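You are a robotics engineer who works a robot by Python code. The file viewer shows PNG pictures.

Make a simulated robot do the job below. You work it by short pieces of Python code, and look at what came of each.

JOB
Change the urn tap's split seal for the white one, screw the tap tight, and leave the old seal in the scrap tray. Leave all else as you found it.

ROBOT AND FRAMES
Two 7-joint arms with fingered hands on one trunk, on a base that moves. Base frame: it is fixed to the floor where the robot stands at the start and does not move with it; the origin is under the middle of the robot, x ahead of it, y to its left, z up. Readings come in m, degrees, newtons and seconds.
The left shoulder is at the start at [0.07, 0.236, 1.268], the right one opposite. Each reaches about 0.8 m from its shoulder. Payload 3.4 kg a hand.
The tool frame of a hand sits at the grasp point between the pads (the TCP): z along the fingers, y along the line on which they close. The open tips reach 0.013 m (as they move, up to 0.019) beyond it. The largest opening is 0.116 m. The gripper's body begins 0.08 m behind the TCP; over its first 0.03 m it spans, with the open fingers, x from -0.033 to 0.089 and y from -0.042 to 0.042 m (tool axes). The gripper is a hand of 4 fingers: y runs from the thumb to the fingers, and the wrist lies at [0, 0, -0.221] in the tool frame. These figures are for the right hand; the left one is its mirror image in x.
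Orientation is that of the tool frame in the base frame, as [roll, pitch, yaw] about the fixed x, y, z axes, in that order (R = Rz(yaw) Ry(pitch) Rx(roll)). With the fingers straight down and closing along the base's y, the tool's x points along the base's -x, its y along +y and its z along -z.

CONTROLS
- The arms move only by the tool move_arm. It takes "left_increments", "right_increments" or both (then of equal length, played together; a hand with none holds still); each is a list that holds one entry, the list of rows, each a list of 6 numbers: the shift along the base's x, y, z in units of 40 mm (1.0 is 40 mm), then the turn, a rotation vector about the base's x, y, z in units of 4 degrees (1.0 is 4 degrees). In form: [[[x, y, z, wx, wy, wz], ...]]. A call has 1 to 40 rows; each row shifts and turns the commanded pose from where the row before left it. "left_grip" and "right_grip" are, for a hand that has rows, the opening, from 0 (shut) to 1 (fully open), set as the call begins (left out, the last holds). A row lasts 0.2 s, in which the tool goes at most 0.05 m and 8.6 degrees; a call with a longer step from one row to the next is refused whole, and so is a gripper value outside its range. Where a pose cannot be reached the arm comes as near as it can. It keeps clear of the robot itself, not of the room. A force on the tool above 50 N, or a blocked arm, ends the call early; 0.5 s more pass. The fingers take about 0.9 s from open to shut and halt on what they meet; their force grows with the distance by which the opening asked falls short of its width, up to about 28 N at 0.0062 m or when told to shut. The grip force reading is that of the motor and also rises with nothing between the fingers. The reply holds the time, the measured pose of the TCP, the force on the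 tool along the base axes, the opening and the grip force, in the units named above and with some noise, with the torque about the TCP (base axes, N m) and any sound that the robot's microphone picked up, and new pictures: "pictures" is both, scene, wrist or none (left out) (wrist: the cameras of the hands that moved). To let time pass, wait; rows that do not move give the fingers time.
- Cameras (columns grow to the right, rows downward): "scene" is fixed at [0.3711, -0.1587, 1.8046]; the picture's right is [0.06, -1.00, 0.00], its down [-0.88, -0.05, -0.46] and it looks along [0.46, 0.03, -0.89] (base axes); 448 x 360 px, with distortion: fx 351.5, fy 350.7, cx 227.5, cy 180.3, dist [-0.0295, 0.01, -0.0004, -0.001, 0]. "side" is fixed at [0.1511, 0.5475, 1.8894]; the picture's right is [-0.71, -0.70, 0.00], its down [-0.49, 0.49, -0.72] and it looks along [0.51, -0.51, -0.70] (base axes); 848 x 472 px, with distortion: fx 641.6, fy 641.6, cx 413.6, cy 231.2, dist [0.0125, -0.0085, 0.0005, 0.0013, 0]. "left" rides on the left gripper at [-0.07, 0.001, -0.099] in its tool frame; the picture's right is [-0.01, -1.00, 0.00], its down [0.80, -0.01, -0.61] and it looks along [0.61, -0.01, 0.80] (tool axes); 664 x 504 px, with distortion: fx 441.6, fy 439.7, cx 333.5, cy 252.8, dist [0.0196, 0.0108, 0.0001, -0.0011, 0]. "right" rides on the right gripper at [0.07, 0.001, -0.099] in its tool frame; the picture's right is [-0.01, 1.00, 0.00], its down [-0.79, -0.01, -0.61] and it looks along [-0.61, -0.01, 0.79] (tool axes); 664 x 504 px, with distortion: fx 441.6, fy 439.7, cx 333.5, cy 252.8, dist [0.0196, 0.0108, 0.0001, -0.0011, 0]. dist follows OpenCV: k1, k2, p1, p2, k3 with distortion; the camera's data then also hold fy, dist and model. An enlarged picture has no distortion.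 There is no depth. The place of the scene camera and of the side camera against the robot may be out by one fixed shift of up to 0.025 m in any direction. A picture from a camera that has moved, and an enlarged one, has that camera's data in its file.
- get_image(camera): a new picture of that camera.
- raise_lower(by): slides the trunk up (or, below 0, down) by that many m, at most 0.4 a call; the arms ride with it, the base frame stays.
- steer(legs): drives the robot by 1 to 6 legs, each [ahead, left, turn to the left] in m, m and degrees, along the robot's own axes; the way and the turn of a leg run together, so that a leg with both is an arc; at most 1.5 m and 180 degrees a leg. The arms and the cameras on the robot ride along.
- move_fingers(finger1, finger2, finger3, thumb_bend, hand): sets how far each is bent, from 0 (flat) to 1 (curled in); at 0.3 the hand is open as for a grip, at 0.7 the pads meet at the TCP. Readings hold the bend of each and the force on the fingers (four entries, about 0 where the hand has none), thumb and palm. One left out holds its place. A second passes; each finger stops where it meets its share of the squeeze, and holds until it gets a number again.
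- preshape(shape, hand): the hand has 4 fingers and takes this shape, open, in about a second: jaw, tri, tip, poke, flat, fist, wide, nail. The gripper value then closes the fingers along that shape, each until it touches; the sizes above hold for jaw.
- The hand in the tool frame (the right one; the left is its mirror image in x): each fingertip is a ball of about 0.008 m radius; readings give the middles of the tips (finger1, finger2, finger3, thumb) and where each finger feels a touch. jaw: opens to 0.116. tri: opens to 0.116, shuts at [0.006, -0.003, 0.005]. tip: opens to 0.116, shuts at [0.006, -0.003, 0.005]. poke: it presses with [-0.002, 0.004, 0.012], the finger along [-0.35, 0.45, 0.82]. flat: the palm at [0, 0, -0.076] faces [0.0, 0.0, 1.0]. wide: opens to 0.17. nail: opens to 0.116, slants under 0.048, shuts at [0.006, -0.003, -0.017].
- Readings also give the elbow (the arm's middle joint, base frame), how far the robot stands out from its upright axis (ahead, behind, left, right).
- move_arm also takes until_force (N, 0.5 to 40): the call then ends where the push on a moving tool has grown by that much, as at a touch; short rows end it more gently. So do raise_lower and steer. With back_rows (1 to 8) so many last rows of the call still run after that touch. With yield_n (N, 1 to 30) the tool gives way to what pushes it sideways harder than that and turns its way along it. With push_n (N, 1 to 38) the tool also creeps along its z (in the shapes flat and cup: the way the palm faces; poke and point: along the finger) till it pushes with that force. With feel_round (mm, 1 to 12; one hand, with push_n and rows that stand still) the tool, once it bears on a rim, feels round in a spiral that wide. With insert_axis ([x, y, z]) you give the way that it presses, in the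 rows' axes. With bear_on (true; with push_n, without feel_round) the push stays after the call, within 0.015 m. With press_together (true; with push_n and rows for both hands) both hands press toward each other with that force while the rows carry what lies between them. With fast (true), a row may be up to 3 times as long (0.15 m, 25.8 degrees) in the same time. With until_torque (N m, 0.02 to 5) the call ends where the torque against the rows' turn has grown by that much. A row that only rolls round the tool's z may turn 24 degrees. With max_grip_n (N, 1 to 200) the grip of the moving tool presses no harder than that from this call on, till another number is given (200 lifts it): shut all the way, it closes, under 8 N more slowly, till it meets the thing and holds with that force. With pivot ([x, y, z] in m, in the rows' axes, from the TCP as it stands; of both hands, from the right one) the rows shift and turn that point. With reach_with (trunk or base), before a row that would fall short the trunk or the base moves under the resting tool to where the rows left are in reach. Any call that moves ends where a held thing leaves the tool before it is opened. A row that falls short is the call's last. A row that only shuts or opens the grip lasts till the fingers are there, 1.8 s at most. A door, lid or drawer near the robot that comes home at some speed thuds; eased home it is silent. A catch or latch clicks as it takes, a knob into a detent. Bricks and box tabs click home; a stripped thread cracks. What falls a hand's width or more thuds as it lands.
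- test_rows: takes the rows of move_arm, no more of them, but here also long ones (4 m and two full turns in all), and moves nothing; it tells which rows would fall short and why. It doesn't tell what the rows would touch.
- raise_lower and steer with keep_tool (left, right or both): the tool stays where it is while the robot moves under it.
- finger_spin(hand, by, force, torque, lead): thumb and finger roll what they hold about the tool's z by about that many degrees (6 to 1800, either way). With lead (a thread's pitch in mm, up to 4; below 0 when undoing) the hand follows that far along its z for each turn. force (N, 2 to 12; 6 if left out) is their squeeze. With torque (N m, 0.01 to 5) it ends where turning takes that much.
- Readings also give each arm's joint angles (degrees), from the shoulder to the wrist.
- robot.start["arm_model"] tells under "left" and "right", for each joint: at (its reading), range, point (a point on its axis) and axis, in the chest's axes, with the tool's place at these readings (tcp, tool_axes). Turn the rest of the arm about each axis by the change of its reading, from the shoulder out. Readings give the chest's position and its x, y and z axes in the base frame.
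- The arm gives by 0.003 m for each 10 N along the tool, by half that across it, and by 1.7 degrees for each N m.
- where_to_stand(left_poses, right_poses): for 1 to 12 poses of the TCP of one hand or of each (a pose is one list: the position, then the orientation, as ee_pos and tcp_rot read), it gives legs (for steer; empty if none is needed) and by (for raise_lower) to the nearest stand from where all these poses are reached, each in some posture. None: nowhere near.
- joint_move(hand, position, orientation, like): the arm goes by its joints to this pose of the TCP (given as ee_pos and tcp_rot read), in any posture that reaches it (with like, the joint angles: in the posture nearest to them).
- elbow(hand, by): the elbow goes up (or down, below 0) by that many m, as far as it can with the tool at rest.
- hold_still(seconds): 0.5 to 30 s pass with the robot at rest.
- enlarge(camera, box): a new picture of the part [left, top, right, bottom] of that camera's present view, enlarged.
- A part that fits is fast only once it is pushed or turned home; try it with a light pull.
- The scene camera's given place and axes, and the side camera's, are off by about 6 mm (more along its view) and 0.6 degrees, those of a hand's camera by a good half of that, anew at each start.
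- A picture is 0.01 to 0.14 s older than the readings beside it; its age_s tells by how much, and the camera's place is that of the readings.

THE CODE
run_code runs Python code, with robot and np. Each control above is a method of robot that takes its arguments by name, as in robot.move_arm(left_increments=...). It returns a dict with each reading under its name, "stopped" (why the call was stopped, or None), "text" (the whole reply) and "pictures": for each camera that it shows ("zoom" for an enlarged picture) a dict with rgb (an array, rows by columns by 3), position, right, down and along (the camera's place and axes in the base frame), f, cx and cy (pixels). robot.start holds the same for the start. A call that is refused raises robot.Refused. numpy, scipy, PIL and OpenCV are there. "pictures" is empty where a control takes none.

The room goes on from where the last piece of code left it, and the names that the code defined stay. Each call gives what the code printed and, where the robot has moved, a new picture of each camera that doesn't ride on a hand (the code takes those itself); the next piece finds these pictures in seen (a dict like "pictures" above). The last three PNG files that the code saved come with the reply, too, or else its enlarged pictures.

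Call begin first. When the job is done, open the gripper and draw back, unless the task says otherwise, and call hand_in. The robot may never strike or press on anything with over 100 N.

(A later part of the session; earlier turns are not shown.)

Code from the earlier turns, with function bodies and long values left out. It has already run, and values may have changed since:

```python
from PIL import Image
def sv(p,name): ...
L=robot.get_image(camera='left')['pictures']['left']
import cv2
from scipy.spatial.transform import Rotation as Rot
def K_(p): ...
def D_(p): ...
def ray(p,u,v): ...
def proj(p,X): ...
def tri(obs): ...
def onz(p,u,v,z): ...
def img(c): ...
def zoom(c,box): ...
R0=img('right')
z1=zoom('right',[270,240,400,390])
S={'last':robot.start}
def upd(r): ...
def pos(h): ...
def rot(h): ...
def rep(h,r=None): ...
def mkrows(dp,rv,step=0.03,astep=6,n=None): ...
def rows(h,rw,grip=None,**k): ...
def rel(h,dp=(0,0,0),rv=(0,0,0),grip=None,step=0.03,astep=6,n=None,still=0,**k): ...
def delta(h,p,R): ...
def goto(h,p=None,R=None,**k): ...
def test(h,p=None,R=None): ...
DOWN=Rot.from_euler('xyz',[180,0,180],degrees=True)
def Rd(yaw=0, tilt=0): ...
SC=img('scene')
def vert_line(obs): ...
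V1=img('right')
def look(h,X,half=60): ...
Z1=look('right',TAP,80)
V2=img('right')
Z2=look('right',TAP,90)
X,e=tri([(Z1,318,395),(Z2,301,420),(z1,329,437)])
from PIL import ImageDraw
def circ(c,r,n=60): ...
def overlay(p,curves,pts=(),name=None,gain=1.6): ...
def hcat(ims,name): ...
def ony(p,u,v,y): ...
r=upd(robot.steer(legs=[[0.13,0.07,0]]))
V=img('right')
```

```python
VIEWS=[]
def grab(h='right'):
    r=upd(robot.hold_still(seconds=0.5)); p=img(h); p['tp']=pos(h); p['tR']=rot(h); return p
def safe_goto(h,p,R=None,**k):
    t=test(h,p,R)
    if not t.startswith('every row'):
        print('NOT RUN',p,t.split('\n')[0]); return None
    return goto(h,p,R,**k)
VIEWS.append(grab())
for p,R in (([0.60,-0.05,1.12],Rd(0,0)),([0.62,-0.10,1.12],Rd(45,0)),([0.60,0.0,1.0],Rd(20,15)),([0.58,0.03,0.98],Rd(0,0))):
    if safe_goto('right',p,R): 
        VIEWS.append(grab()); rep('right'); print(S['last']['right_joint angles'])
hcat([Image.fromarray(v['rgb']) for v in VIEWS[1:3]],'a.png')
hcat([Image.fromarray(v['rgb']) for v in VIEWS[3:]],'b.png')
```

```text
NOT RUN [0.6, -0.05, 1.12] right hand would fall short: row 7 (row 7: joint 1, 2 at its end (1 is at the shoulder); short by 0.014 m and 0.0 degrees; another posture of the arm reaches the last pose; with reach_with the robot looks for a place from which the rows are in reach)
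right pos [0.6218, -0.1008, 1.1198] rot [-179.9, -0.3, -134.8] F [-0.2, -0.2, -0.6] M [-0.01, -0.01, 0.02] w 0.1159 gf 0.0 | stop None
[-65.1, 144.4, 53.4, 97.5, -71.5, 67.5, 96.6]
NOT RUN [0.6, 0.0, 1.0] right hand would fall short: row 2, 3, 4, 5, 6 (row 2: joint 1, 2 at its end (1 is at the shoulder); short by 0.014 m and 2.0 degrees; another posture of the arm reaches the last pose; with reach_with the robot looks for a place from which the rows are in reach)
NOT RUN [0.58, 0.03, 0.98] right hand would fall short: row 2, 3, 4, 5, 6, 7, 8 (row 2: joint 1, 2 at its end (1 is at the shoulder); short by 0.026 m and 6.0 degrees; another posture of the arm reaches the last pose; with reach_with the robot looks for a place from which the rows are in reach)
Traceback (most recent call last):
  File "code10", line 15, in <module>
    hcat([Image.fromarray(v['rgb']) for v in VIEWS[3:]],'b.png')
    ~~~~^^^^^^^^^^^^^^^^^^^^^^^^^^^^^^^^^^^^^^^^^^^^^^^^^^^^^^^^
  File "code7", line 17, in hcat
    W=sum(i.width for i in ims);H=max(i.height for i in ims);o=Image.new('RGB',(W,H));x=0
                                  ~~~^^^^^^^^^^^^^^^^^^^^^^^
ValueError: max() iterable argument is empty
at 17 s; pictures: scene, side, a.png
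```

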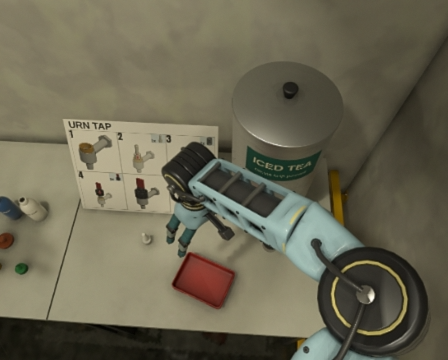

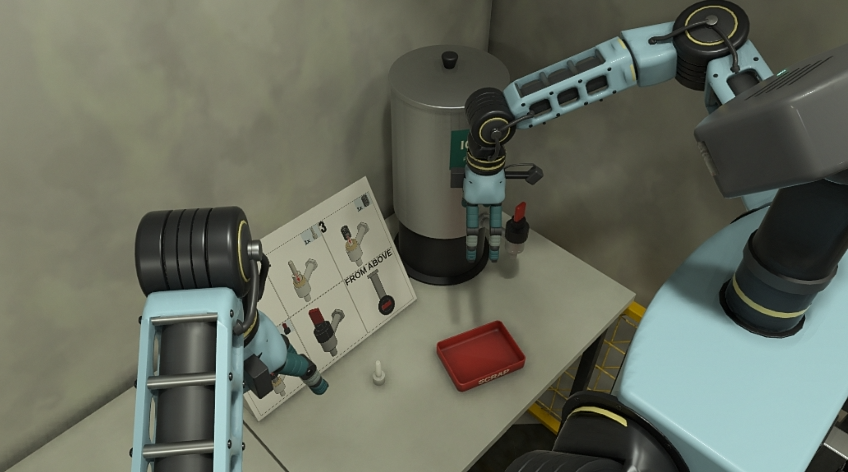

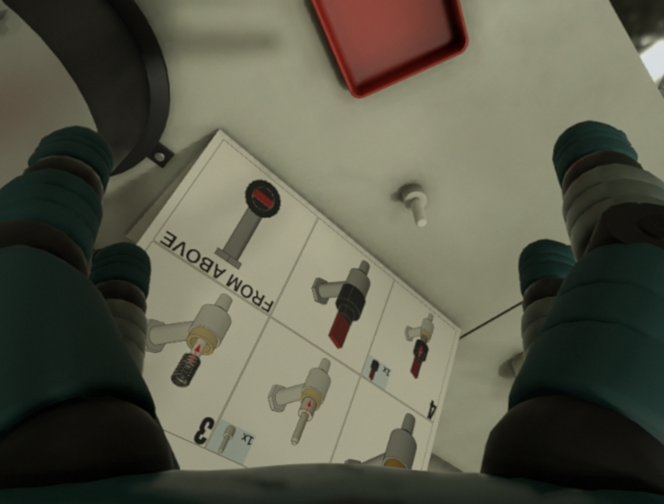

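```python
AM=robot.start['arm_model']
def fk(h,q,chest=None):
    m=AM[h];T=np.eye(4);pts=[]
    for i in range(7):
        p=np.array(m['point'][i]);a=np.array(m['axis'][i]);a/=np.linalg.norm(a)
        pts.append((T@np.r_[p,1])[:3])
        Rm=Rot.from_rotvec(a*np.radians(q[i]-m['at'][i])).as_matrix();Ti=np.eye(4);Ti[:3,:3]=Rm;Ti[:3,3]=p-Rm@p;T=T@Ti
    tcp=(T@np.r_[m['tcp'],1])[:3];Rm=T[:3,:3]@np.array(m['tool_axes']).T
    c=np.array(S['last']['chest position']) if chest is None else np.array(chest)
    return tcp+c,Rm,np.array(pts)+c
print(fk('right',S['last']['right_joint angles'])[:2],pos('right'),rot('right').as_matrix())
from scipy.optimize import least_squares
def ik(h,p,R,q0,chest=None,w=0.02):
    rg=np.array(AM[h]['range']);mid=rg.mean(1);hw=(rg[:,1]-rg[:,0])/2
    def f(q):
        t,Rm,_=fk(h,q,chest)
        return np.r_[(t-p)*100,Rot.from_matrix(Rm@R.as_matrix().T).as_rotvec()*30,w*((q-mid)/hw)**3]
    s=least_squares(f,np.clip(q0,rg[:,0]+1,rg[:,1]-1),bounds=(rg[:,0],rg[:,1]),max_nfev=300)
    return s.x.round(0),round(float(np.linalg.norm(s.fun[:6])),2),fk(h,s.x,chest)[2][3].round(2)
qn=np.array([100,35,-100,90,-60,70,100.])
for p in([0.645,-0.26,0.99],[0.645,-0.26,1.12],[0.55,-0.26,0.82],[0.58,-0.08,0.84],[0.69,0.1,0.82],[0.5,-0.15,1.15]):
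    for q0 in (qn,np.array([60,50,60,90,60,70,0.]),np.array([60,50,-60,90,60,-70,0.])):
        print(p,ik('right',np.array(p),DOWN,q0,w=0.3))
sv(zoom('right',[370,170,460,240]),'a.png'); sv(zoom('right',[140,290,360,460]),'b.png')
```

```text
(array([ 0.6186, -0.0993,  1.1216]), array([[-0.7064, -0.7078,  0.0019],
       [-0.7079,  0.7064, -0.0044],
       [ 0.0018, -0.0044, -1.    ]])) [ 0.6218 -0.1008  1.1198] [[-0.7046 -0.7096 -0.0025]
 [-0.7096  0.7046 -0.0049]
 [ 0.0052 -0.0017 -1.    ]]
[0.645, -0.26, 0.99] (array([  69.,   53.,  -88.,   79., -100.,   74.,  117.]), 0.0, array([ 0.37, -0.37,  1.3 ]))
[0.645, -0.26, 0.99] (array([ 40., -18.,  43.,  79., 142., 100.,  54.]), 0.01, array([ 0.39, -0.1 ,  1.18]))
[0.645, -0.26, 0.99] (array([ 64.,  53., -81.,  79.,  77., -76., -64.]), 0.0, array([ 0.37, -0.37,  1.29]))
[0.645, -0.26, 1.12] (array([ 91.,  59., -95.,  88., -89.,  85., 119.]), 0.0, array([ 0.37, -0.38,  1.37]))
[0.645, -0.26, 1.12] (array([ 55., -23.,  46.,  88., 126., 114.,  46.]), 0.01, array([ 0.43, -0.08,  1.24]))
[0.645, -0.26, 1.12] (array([ 87.,  59., -91.,  88.,  89., -87., -61.]), 0.0, array([ 0.37, -0.38,  1.36]))
[0.55, -0.26, 0.82] (array([  40.,   52.,  -79.,   77., -116.,   55.,  120.]), 0.0, array([ 0.33, -0.36,  1.22]))
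[0.55, -0.26, 0.82] (array([ 76., -17., 137.,  77.,  95.,  38.,  22.]), 0.01, array([ 0.45, -0.1 ,  1.28]))
[0.55, -0.26, 0.82] (array([ 31.,  50., -65.,  77.,  59., -60., -63.]), 0.0, array([ 0.31, -0.36,  1.2 ]))
[0.58, -0.08, 0.84] (array([  48.,   29.,  -85.,   74., -122.,   66.,  140.]), 0.0, array([ 0.39, -0.27,  1.2 ]))
[0.58, -0.08, 0.84] (array([ 76., -23., 147.,  54.,  55.,  39.,  71.]), 4.76, array([ 0.44, -0.07,  1.28]))
[0.58, -0.08, 0.84] (array([ 43.,  29., -78.,  74.,  53., -69., -42.]), 0.0, array([ 0.38, -0.27,  1.19]))
[0.69, 0.1, 0.82] (array([  55.,  -18.,  -91.,   12., -108.,   55.,  125.]), 5.52, array([ 0.41, -0.05,  1.22]))
[0.69, 0.1, 0.82] (array([ 56., -23., 147.,   2.,  21.,  52., 115.]), 5.82, array([ 0.4 , -0.07,  1.2 ]))
[0.69, 0.1, 0.82] (array([ 54., -18., -82.,  12.,  62., -56., -56.]), 5.52, array([ 0.41, -0.05,  1.22]))
[0.5, -0.15, 1.15] (array([ 96.,  67., -96., 129., -88.,  88., 152.]), 0.01, array([ 0.33, -0.4 ,  1.38]))
[0.5, -0.15, 1.15] (array([143., -23., 147., 122.,  57.,  57.,  29.]), 9.01, array([ 0.37, -0.07,  1.56]))
[0.5, -0.15, 1.15] (array([ 94.,  67., -93., 129.,  91., -89., -28.]), 0.0, array([ 0.33, -0.4 ,  1.37]))
at 17 s; pictures: a.png, b.png
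```

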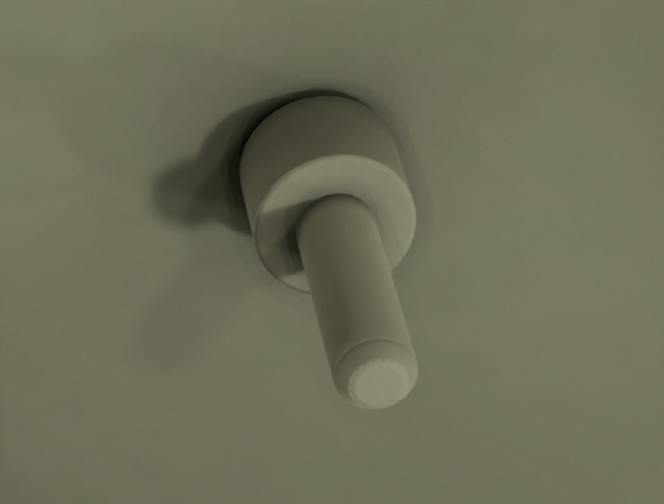

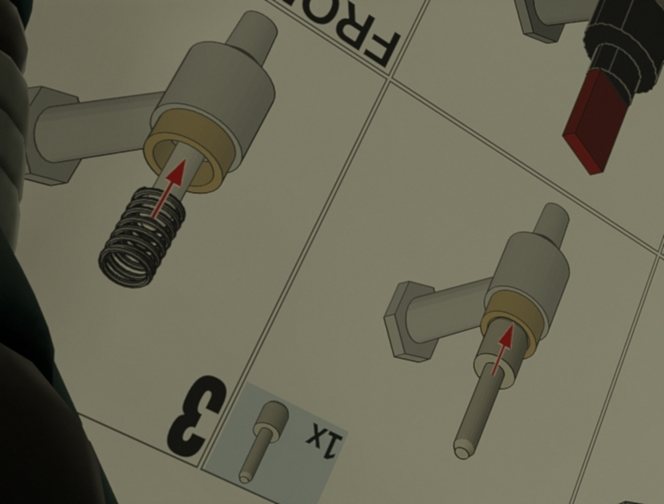

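```python
safe_goto('right',[0.46,-0.28,1.16],Rd(20)); rep('right'); q0=np.array(S['last']['right_joint angles']);print(q0,S['last']['right_elbow'])
q1,e,el=ik('right',pos('right'),rot('right'),np.array([96,80,-96,125,-88,88,110.]),w=0.05);print(q1,e,el)
for s in np.linspace(0,1,6):
    t,Rm,pts=fk('right',q0+(q1-q0)*s);print(t.round(3),pts[3].round(3),pts[5].round(3))
```

```text
right pos [0.4592, -0.2792, 1.1598] rot [179.7, 0.2, -160.2] F [-0.6, 0.3, -0.4] M [-0.01, -0.04, -0.01] w 0.1159 gf 0.1 | stop None
[-34.3  79.2  40.3 133.7 -92.6  99.6 107.1] [0.2004, -0.4368, 1.3311]
[ 12. 113. -19. 133. -76.  71. 104.] 0.0 [ 0.2  -0.42  1.47]
[ 0.456 -0.279  1.161] [ 0.198 -0.437  1.33 ] [ 0.454 -0.281  1.383]
[ 0.465 -0.253  1.159] [ 0.219 -0.439  1.354] [ 0.464 -0.259  1.381]
[ 0.466 -0.241  1.157] [ 0.231 -0.438  1.383] [ 0.468 -0.247  1.378]
[ 0.464 -0.243  1.155] [ 0.232 -0.435  1.414] [ 0.469 -0.247  1.376]
[ 0.461 -0.256  1.154] [ 0.223 -0.429  1.444] [ 0.466 -0.258  1.375]
[ 0.456 -0.278  1.156] [ 0.204 -0.421  1.472] [ 0.458 -0.28   1.378]
at 20 s; pictures: scene, side
```

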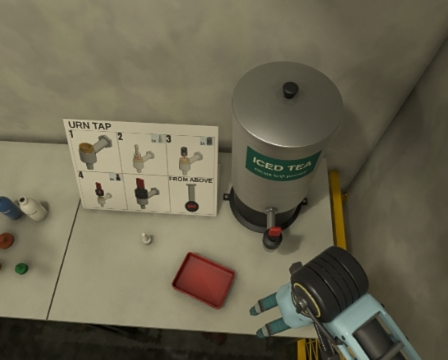

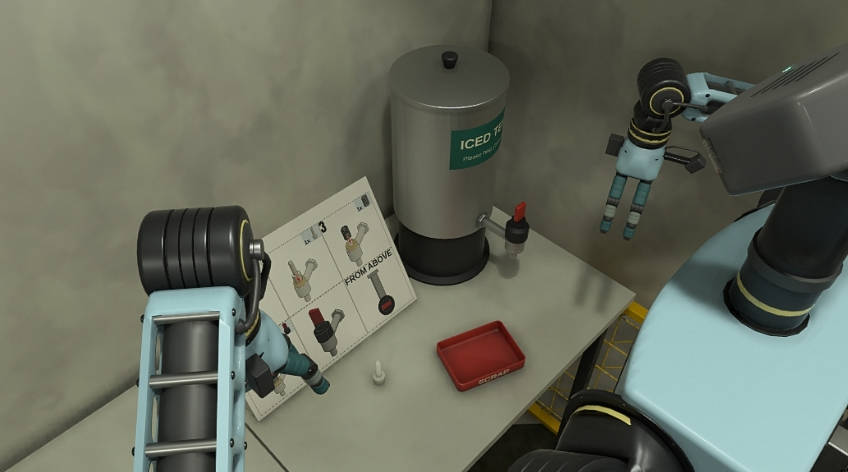

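```python
def ik1(h,p,R,q0,j1,chest=None):
    rg=np.array(AM[h]['range'])[1:]
    def f(x):
        t,Rm,_=fk(h,np.r_[j1,x],chest)
        return np.r_[(t-p)*100,Rot.from_matrix(Rm@R.as_matrix().T).as_rotvec()*30]
    s=least_squares(f,np.array(q0[1:],float),bounds=(rg[:,0],rg[:,1]))
    return np.r_[j1,s.x].round(1),s.cost
pT=np.array([0.50,-0.22,1.14])
q1,c=ik1('right',pT,Rd(20),[85,70,-90,125,-88,88,110.],88);print(q1,c)
path=[fk('right',q0+(q1-q0)*s) for s in np.linspace(0,1,7)]
for t,Rm,pts in path: print(t.round(3),pts[3].round(3),pts[5].round(3))
if c<1e-3 and max(t[0] for t,_,_ in path)<0.56 and min(t[2] for t,_,_ in path)>1.08:
    r=upd(robot.joint_move(hand='right',position=pT.tolist(),orientation=Rd(20).as_euler('xyz',degrees=True).tolist(),like=q1.tolist()))
    rep('right');print(S['last']['right_joint angles'],S['last']['right_elbow'])
```

```text
[ 88.   79.3 -89.7 127.8 -91.2  89.  118.6] 3.8190903501153057e-28
[ 0.456 -0.279  1.161] [ 0.198 -0.437  1.33 ] [ 0.454 -0.281  1.383]
[ 0.467 -0.255  1.154] [ 0.215 -0.436  1.323] [ 0.464 -0.268  1.375]
[ 0.476 -0.234  1.149] [ 0.233 -0.434  1.321] [ 0.474 -0.254  1.37 ]
[ 0.484 -0.218  1.146] [ 0.25  -0.432  1.326] [ 0.483 -0.239  1.367]
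[ 0.49  -0.21   1.144] [ 0.264 -0.43   1.336] [ 0.49  -0.227  1.364]
[ 0.496 -0.211  1.141] [ 0.274 -0.429  1.351] [ 0.496 -0.22   1.363]
[ 0.5  -0.22  1.14] [ 0.277 -0.429  1.367] [ 0.5   -0.22   1.361]
right pos [0.4994, -0.2204, 1.1397] rot [179.8, 0.0, -160.1] F [-0.7, -0.2, -0.2] M [0.01, -0.03, -0.01] w 0.1159 gf 0.2 | stop None
[78.3, 79.8, -79.3, 128.5, -91.9, 90.5, 118.4] [0.276, -0.4293, 1.3619]
at 23 s; pictures: scene, side
```

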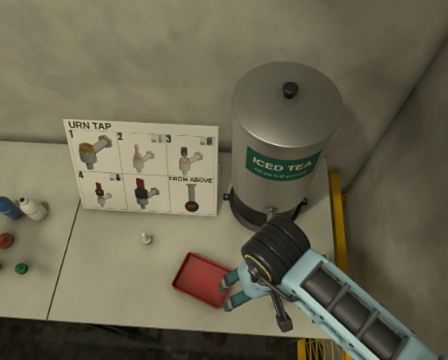

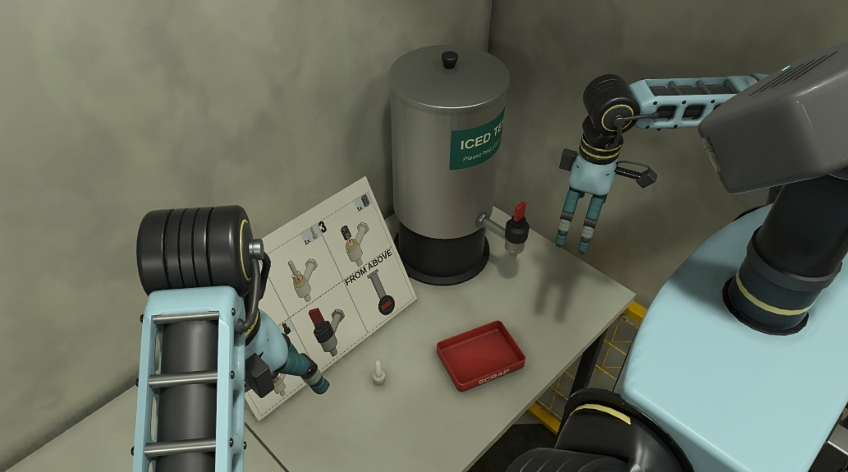

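```python
r=upd(robot.raise_lower(by=-0.07,keep_tool='right'))
for p,R in (([0.58,-0.07,1.10],Rd(0,0)),([0.60,0.0,1.0],Rd(20,15)),([0.58,0.03,0.96],Rd(-10,0)),([0.66,-0.05,0.98],Rd(75,0)),([0.58,-0.10,1.0],Rd(40,30))):
    if safe_goto('right',p,R): 
        VIEWS.append(grab()); VIEWS[-1]['z']=look('right',[0.69,0.1,0.79],50); rep('right'); print(S['last']['right_joint angles'])
print(len(VIEWS))
hcat([Image.fromarray(v['rgb']) for v in VIEWS[2:5]],'a.png')
hcat([Image.fromarray(v['rgb']) for v in VIEWS[5:]],'b.png')
```

```text
right pos [0.5797, -0.0677, 1.1017] rot [-179.5, 0.0, -179.7] F [0.0, 1.5, 0.6] M [0.0, 0.01, 0.01] w 0.1159 gf 0.0 | stop None
[84.8, 42.0, -80.1, 107.1, -92.2, 97.6, 154.3]
right pos [0.6008, -0.0007, 1.0005] rot [179.6, 15.1, -160.0] F [-0.4, -0.7, 0.1] M [0.02, 0.02, -0.01] w 0.1159 gf 0.1 | stop None
[75.9, 36.4, -90.1, 109.0, -115.8, 76.5, 145.1]
right pos [0.5796, 0.028, 0.9591] rot [-179.8, 0.0, 169.6] F [0.2, 0.5, 0.2] M [-0.02, -0.02, 0.02] w 0.1159 gf 0.0 | stop None
[70.5, 23.0, -87.8, 92.5, -108.3, 85.5, 170.2]
right pos [0.6601, -0.0491, 0.9803] rot [179.8, -0.1, -104.9] F [0.1, -0.2, -0.4] M [0.01, 0.0, 0.0] w 0.1159 gf 0.1 | stop None
[77.3, 27.8, -89.1, 78.8, -100.1, 82.9, 66.5]
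right pos [0.581, -0.1001, 1.0003] rot [-179.9, 29.9, -140.0] F [-0.3, -0.2, 0.6] M [-0.02, -0.02, 0.02] w 0.1159 gf 0.0 | stop None
[65.3, 69.2, -85.4, 126.2, -119.7, 52.1, 113.0]
7
at 38 s; pictures: scene, side, a.png, b.png
```

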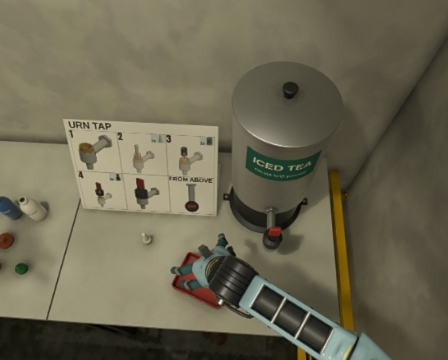

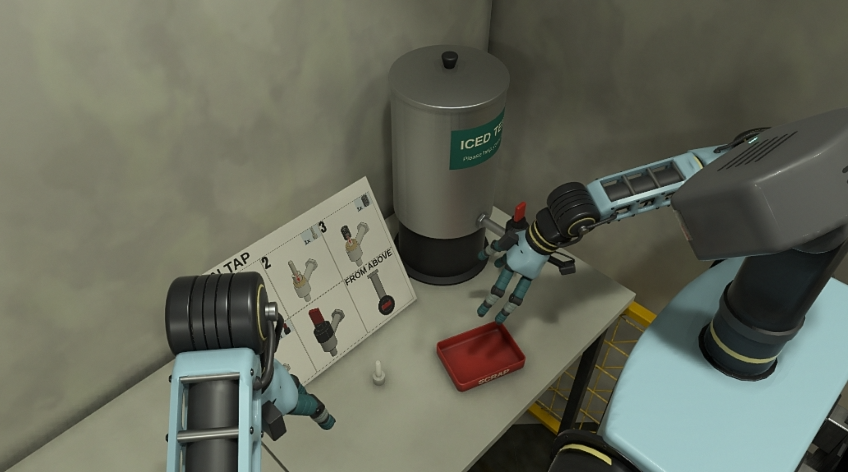

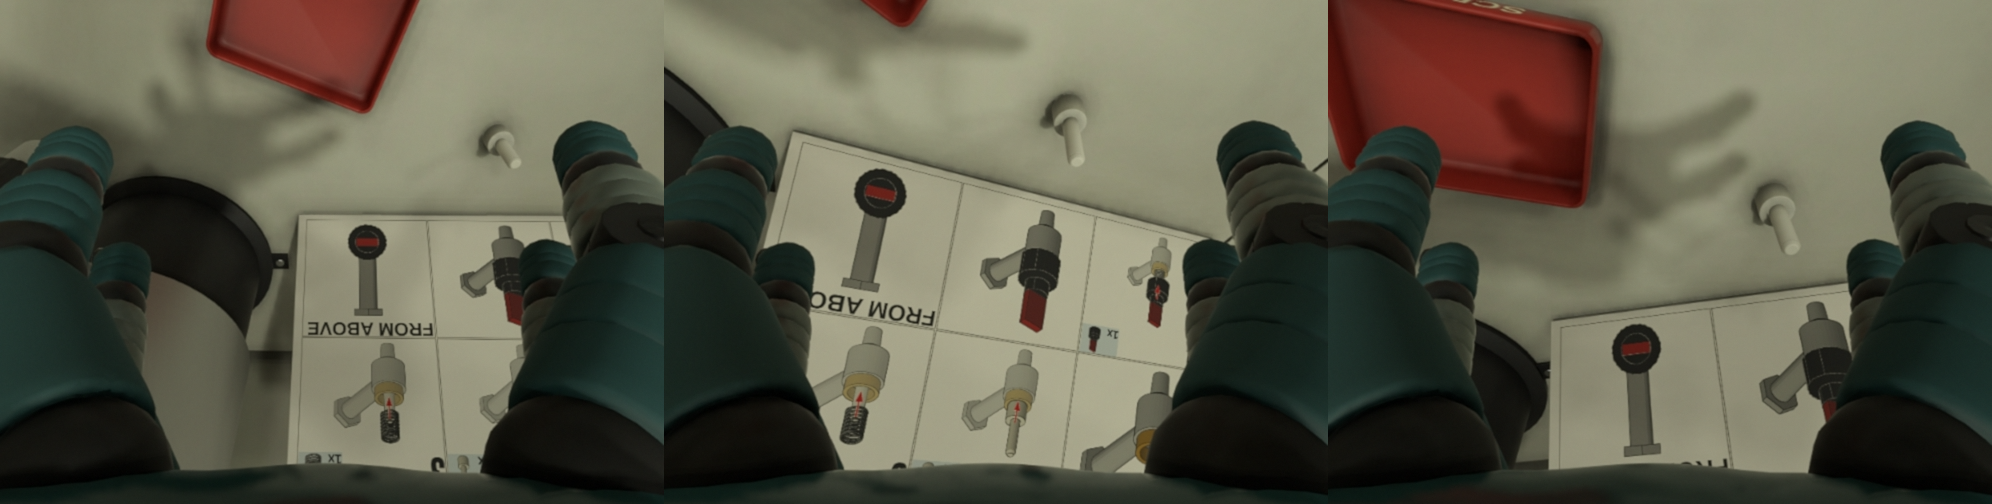

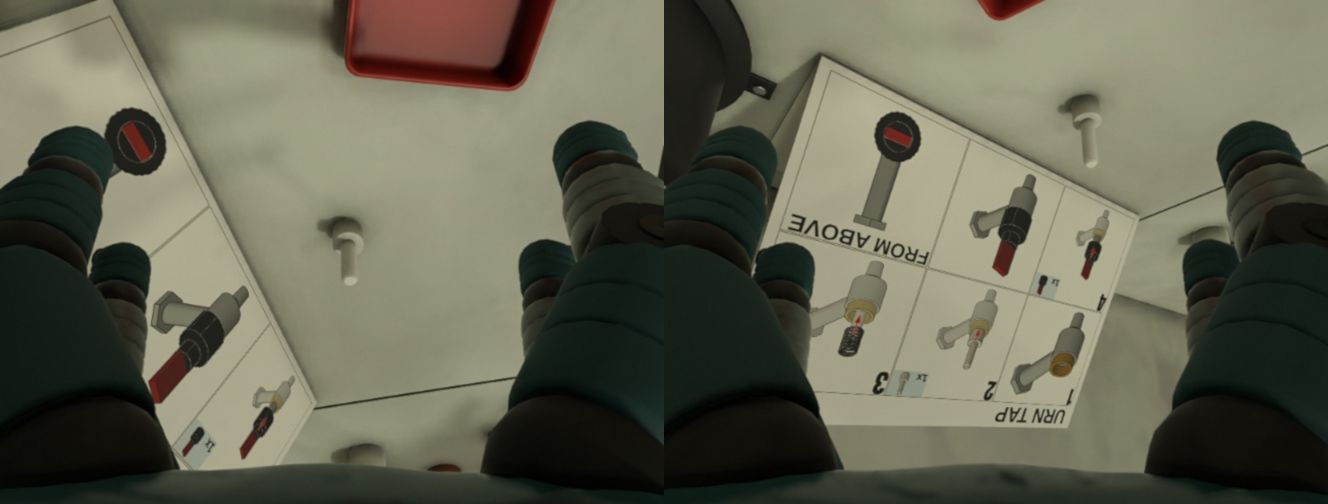

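```python
c0,e=tri([(VIEWS[2],299,214),(VIEWS[3],793-664,131),(VIEWS[4],1551-1328,320),(VIEWS[6],821-664,55)]);print(c0,e)
c1,e=tri([(VIEWS[1],461,330),(VIEWS[5],316,405),(VIEWS[6],1140-664,217)]);print(c1,e)
c2,e=tri([(VIEWS[0],366,417),(SC,218,126)]);print(c2,e)
c3,e=tri([(VIEWS[2],436,338),(VIEWS[3],936-664,331),(VIEWS[6],927-664,269),(VIEWS[1],270,319)]);print(c3,e)
ex=(c1-c0)/np.linalg.norm(c1-c0);ey=c3-c0;ey-=ex*(ey@ex);ey/=np.linalg.norm(ey)
res=0.0006;W_,H_=660,440
uu,vv=np.meshgrid(np.arange(W_),np.arange(H_));G=c0+((uu.ravel()-20)*res)[:,None]*ex+((vv.ravel()-20)*res)[:,None]*ey
fm=np.zeros((504,664),np.uint8)
cv2.fillPoly(fm,[np.array([[0,0],[664,0],[664,150],[620,110],[560,112],[545,230],[512,240],[508,390],[475,455],[185,455],[160,390],[160,240],[115,230],[120,130],[60,115],[0,190]])],255)
WP=[]
for v in VIEWS:
    m=proj(v,G).reshape(H_,W_,2).astype(np.float32)
    g=cv2.cvtColor(v['rgb'],cv2.COLOR_RGB2GRAY)
    w=cv2.remap(g,m[...,0],m[...,1],cv2.INTER_CUBIC);k=cv2.remap(fm,m[...,0],m[...,1],cv2.INTER_NEAREST)
    WP.append((cv2.GaussianBlur(w,(0,0),1.0),cv2.erode(k,np.ones((35,35),np.uint8)),m))
ref=6
pts=cv2.goodFeaturesToTrack(WP[ref][0],150,0.03,14,mask=WP[ref][1],blockSize=7)[:,0].astype(int)
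tracks=[]
for (x,y) in pts:
    if x<30 or y<30 or x>W_-31 or y>H_-31: continue
    t=WP[ref][0][y-14:y+15,x-14:x+15];ob={ref:WP[ref][2][y,x].astype(float)}
    for i,(w,k,m) in enumerate(WP):
        if i==ref or not k[y,x]: continue
        c=cv2.matchTemplate(w[y-26:y+27,x-26:x+27],t,cv2.TM_CCOEFF_NORMED);_,mx,_,(a,b)=cv2.minMaxLoc(c)
        if mx<0.9 or a in(0,24) or b in(0,24): continue
        da=(c[b,a-1]-c[b,a+1])/(2*(c[b,a-1]-2*c[b,a]+c[b,a+1]));db=(c[b-1,a]-c[b+1,a])/(2*(c[b-1,a]-2*c[b,a]+c[b+1,a]))
        ob[i]=proj(VIEWS[i],c0+(x+a+da-12-20)*res*ex+(y+b+db-12-20)*res*ey)
    if len(ob)>=3: tracks.append(ob)
print(len(tracks),[sum(i in t for t in tracks) for i in range(7)])
def corr(p,x,y=None):
    q=dict(p);A=np.stack([p['right'],p['down'],p['along']],1).astype(float)
    x=np.array(x)+(0 if y is None else y)
    q['position']=np.array(p['position'])+A@x[:3]/1000
    A=A@Rot.from_rotvec(x[3:6],degrees=True).as_matrix();q['right'],q['down'],q['along']=A.T;return q
und=[{i:np.r_[cv2.undistortPoints(np.array([[uv]],float),K_(VIEWS[i]),D_(VIEWS[i]))[0,0],1] for i,uv in t.items()} for t in tracks]
def resid(x):
    cams=[corr(v,x[:6],x[6+6*i:12+6*i]) for i,v in enumerate(VIEWS)];As=[np.stack([c['right'],c['down'],c['along']],1) for c in cams];out=[]
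    for t in und:
        A=np.zeros((3,3));b=np.zeros(3)
        for i,n in t.items():
            d=As[i]@n;d/=np.linalg.norm(d);M=np.eye(3)-np.outer(d,d);A+=M;b+=M@cams[i]['position']
        P=np.linalg.solve(A,b)
        for i,n in t.items():
            c=As[i].T@(P-cams[i]['position']);out+=list((c[:2]/c[2]-n[:2])*441/0.4)
    return np.r_[out,x[:3]/2.5,x[3:6]/0.35,(x[6:].reshape(-1,6)/[.3,.3,.3,.07,.07,.07]).ravel()]
print('rms0',np.sqrt(np.mean(resid(np.zeros(48))[:-48]**2))*0.4)
s=least_squares(resid,np.zeros(48),loss='soft_l1',max_nfev=25)
print('rms',np.sqrt(np.mean(s.fun[:-48]**2))*0.4,s.x[:6],np.sqrt(np.diag(np.linalg.inv(s.jac.T@s.jac)))[:6]);print(s.x[6:].reshape(-1,6))
CAL=s.x[:6].copy()
hcat([Image.fromarray(v['z']['rgb']) for v in VIEWS[2:5]],'a.png');hcat([Image.fromarray(v['z']['rgb']) for v in VIEWS[5:]],'b.png')
```

```text
[ 0.7762 -0.1103  0.7816] [0.0016, 0.0008, 0.0009, 0.0016]
[0.7779 0.309  0.7839] [0.0011, 0.0009, 0.0007]
[ 0.9388 -0.1054  1.0332] [0.0055, 0.0055]
[0.8465 0.0323 0.9026] [0.0017, 0.0006, 0.0009, 0.0014]
97 [58, 96, 59, 88, 26, 33, 97]
rms0 0.6050779840587637
rms 0.09649546753491126 [ 1.1848  2.2098 -1.6065 -0.1273 -0.199   0.0197] [0.7296 0.8039 0.8833 0.089  0.1154 0.1374]
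[[ 0.0692  0.015   0.0173 -0.004   0.0131 -0.0508]
 [-0.0047 -0.2047 -0.0434  0.0292 -0.0098  0.0416]
 [-0.1276  0.064   0.0547 -0.0181 -0.0818  0.0064]
 [ 0.1203 -0.0049 -0.0788  0.0092  0.0487  0.0011]
 [-0.0294  0.0197  0.0736 -0.0009 -0.01    0.0126]
 [-0.2902  0.0551  0.0365 -0.0098 -0.0378 -0.0458]
 [ 0.2596  0.047  -0.0821 -0.0087  0.0617  0.0263]]
at 38 s; pictures: a.png, b.png
```

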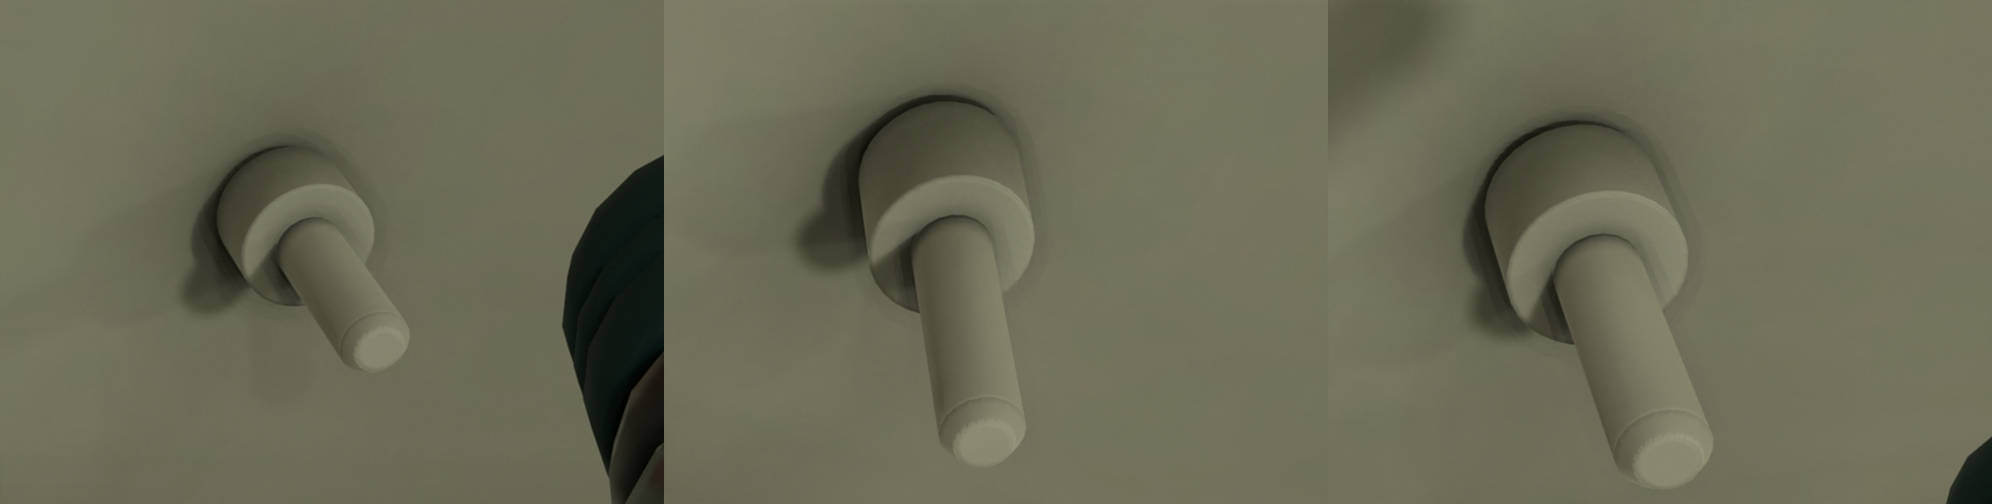

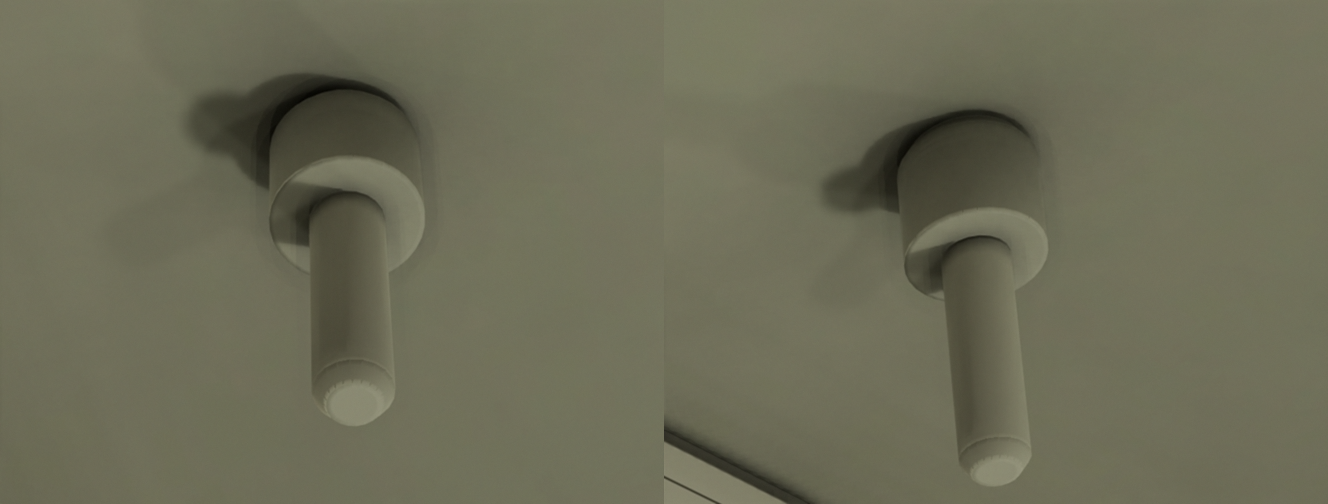

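```python
def C(p): return corr(p,CAL)
zs=[C(v['z']) for v in VIEWS[2:]]
ST,e=tri([(z,*uv) for z,uv in zip(zs,[(378,349),(320,443),(340,461),(354,402),(332,471)])]);print('stem top',ST,e)
CT,e=tri([(z,*uv) for z,uv in zip(zs,[(308,245),(287,243),(270,267),(347,217),(312,254)])]);print('cup top',CT,e)
dep=lambda p,X:(np.array(X)-p['position'])@p['along']/p['f']
print('cup d',155*dep(zs[3],CT),'stem d',76*dep(zs[3],CT),83*dep(zs[3],ST))
for z,uv in zip(zs[1:],[(281,102),(255,125),(345,89),(306,118)]):
    o,d=ray(z,*uv);hd=np.linalg.norm(CT[:2]-o[:2]);print('bottom z',o[2]+d[2]/np.linalg.norm(d[:2])*(hd-0.0105))
print('tap',tri([(C(Z1),318,395),(C(Z2),301,420),(C(z1),329,437)]))
safe_goto('right',[0.55,-0.15,1.10],Rd(-30,15)); upd(robot.hold_still(seconds=0.5)); rep('right')
T1=C(look('right',[0.645,-0.26,0.99],105))
safe_goto('right',[0.52,-0.26,1.08],Rd(0,30)); upd(robot.hold_still(seconds=0.5)); rep('right')
T2=C(look('right',[0.645,-0.26,0.99],105))
safe_goto('right',[0.55,-0.34,1.10],Rd(35,15)); upd(robot.hold_still(seconds=0.5)); rep('right');print(S['last']['right_elbow'])
T3=C(look('right',[0.645,-0.26,0.99],105))
hcat([overlay(t,[]) for t in(T1,T2,T3)],'a.png')
```

```text
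stem top [0.6858 0.0885 0.8464] [0.0008, 0.0005, 0.0002, 0.0006, 0.0009]
cup top [0.6859 0.0889 0.8019] [0.0011, 0.0006, 0.0002, 0.0008, 0.0008]
cup d 0.024455666927156502 stem d 0.011991165719121897 0.011762885831321821
bottom z 0.7820194293438487
bottom z 0.7833237096198943
bottom z 0.7805385370183253
bottom z 0.7812842103515614
tap (array([ 0.6454, -0.2607,  1.0502]), [0.0004, 0.0007, 0.0009])
NOT RUN [0.55, -0.15, 1.1] right hand would fall short: row 12 (row 12: joint 6, 7 at its end (1 is at the shoulder); short by 0.007 m and 4.0 degrees; another posture of the arm reaches the last pose; with reach_with the robot looks for a place from which the rows are in reach)
right pos [0.5812, -0.0999, 1.0003] rot [-179.9, 29.9, -140.0] F [0.2, -0.7, 0.7] M [-0.01, 0.01, -0.05] w 0.1159 gf 0.0 | stop None
NOT RUN [0.52, -0.26, 1.08] right hand would fall short: row 7 (row 7: joint 4 at its end (1 is at the shoulder); short by 0.01 m and 2.0 degrees; the last pose is in reach with the trunk moved by 0.05 m; with reach_with the robot looks for a place from which the rows are in reach)
right pos [0.5812, -0.0999, 1.0002] rot [-179.9, 29.9, -140.0] F [-0.5, 0.5, 0.6] M [0.01, -0.01, 0.02] w 0.1159 gf 0.0 | stop None
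right pos [0.55, -0.3416, 1.1009] rot [-179.9, 15.3, -144.8] F [-0.1, -0.6, -0.3] M [0.02, 0.0, 0.01] w 0.1159 gf 0.0 | stop None
[0.201, -0.4397, 1.3128]
at 42 s; pictures: scene, side, a.png
```

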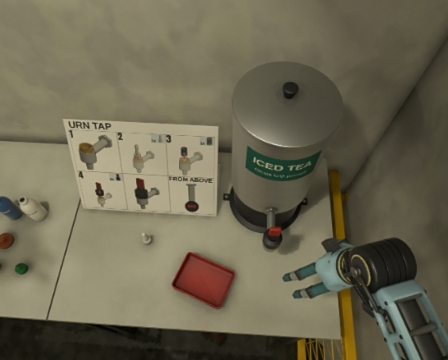

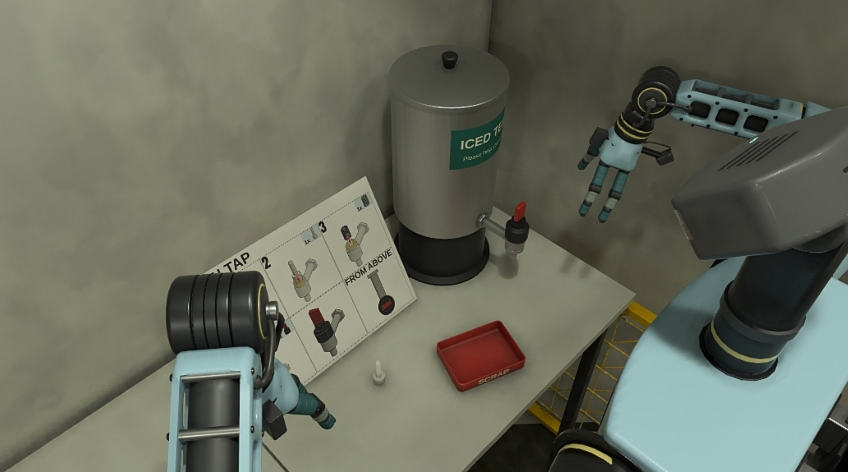

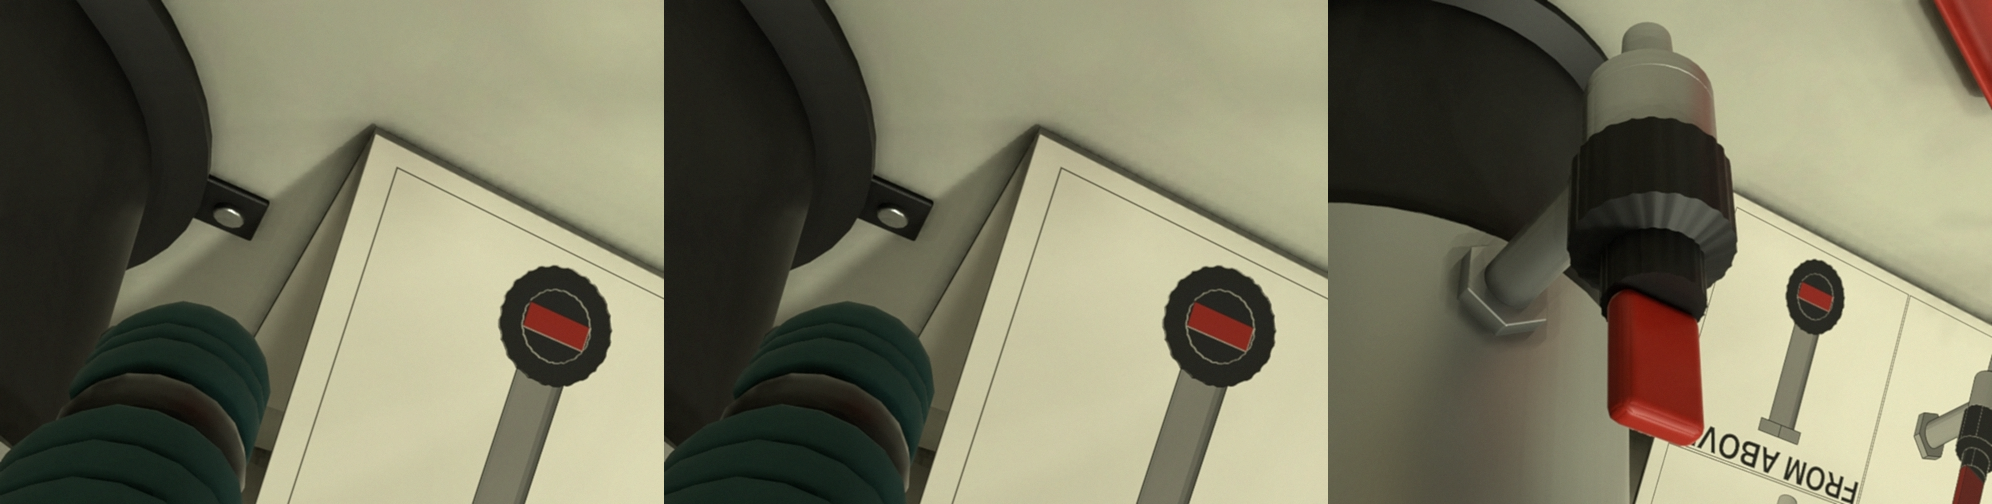

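```python
def go(h,p=None,R=None,**k):
    t=test(h,p,R)
    if not t.startswith('every row'): raise RuntimeError(t.split('\n')[0])
    r=goto(h,p,R,**k)
    if r['stopped']: raise RuntimeError(r['stopped'])
    return r
def still(s=0.5): return upd(robot.hold_still(seconds=s))
go('right',[0.56,-0.26,1.11],Rd(0,5)); still(); rep('right'); print(S['last']['right_joint angles'])
T2=C(look('right',[0.645,-0.26,0.99],105))
go('right',[0.57,-0.19,1.11],Rd(-18,0)); still(); rep('right'); print(S['last']['right_joint angles'])
T1=C(look('right',[0.645,-0.26,0.99],105))
AX=np.array([0.6454,-0.2607])
def tapcurves(ax): return [circ([*ax,z],r,120) for z,r in((0.968,.022),(0.995,.022),(1.003,.0135),(1.019,.0135),(0.945,.0185))]
hcat([overlay(t,tapcurves(AX),[[*AX,1.0502]],gain=2.2) for t in(T1,T2,T3)],'a.png')
```

```text
right pos [0.559, -0.2602, 1.1092] rot [-179.9, 5.1, 179.9] F [0.3, -0.2, -0.6] M [-0.01, 0.0, 0.0] w 0.1159 gf 0.0 | stop None
[77.0, 77.6, -71.0, 117.1, -92.9, 93.0, 128.8]
right pos [0.5706, -0.189, 1.1109] rot [180.0, -0.1, 162.0] F [0.0, 0.3, -0.5] M [-0.02, 0.03, 0.0] w 0.1159 gf 0.0 | stop None
[82.3, 63.0, -75.2, 112.1, -90.2, 98.5, 156.7]
at 47 s; pictures: scene, side, a.png
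```

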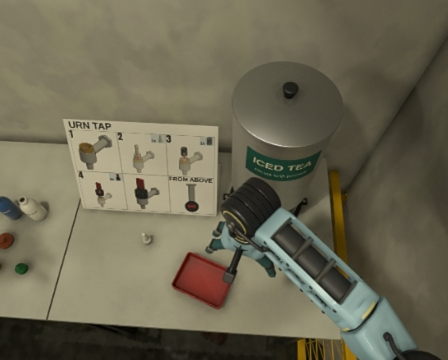

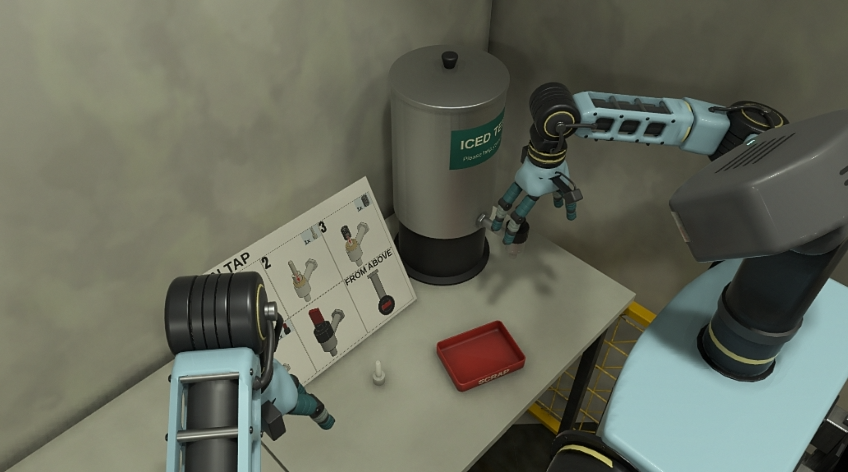

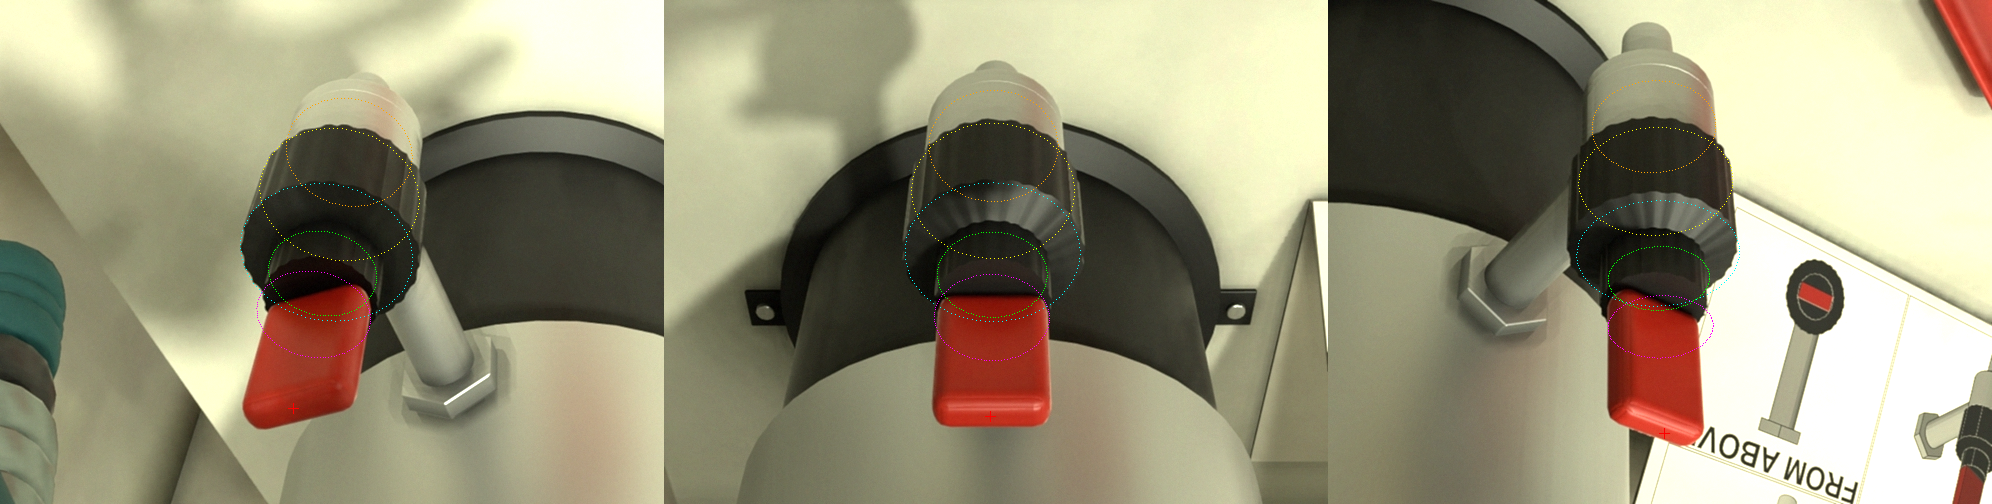

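```python
print(tri([(T1,299,408),(T2,328,410),(T3,329,425)]))
print(tri([(T1,330,252),(T2,330,247),(T3,324,248)]))
P,e=tri([(T1,330,252),(T2,330,247),(T3,324,248)]);AX=P[:2].copy()
print('nut',tri([(T1,444,370),(T3,180,288)]))
for z,uv in ((T1,(335,125)),(T2,(330,120)),(T3,(325,118))):
    o,d=ray(z,*uv);hd=np.linalg.norm(AX-o[:2]);print('skirt bottom z',o[2]+d[2]/np.linalg.norm(d[:2])*(hd-0.0225))
go('right',[0.60,AX[1],1.11],Rd(0,0)); go('right',[AX[0]-0.01,AX[1],1.10],Rd(0,0),step=0.01); still(); rep('right'); print(S['last']['right_joint angles'])
sv(zoom('side',[440,40,640,270]),'a.png'); sv(img('right'),'b.png')
```

```text
(array([ 0.6477, -0.2609,  1.0469]), [0.0006, 0.0006, 0.0001])
(array([ 0.647 , -0.2609,  0.9905]), [0.0005, 0.001, 0.0005])
nut (array([ 0.7294, -0.262 ,  0.9516]), [0.0002, 0.0002])
skirt bottom z 0.9658544466811654
skirt bottom z 0.9645898881115134
skirt bottom z 0.9635951739627434
right pos [0.6367, -0.2609, 1.1009] rot [179.9, 0.0, -179.8] F [-0.5, 0.2, -0.4] M [-0.01, 0.0, -0.04] w 0.1159 gf 0.0 | stop None
[81.5, 60.1, -75.0, 91.3, -94.1, 97.6, 120.1]
at 50 s; pictures: scene, side, a.png, b.png
```

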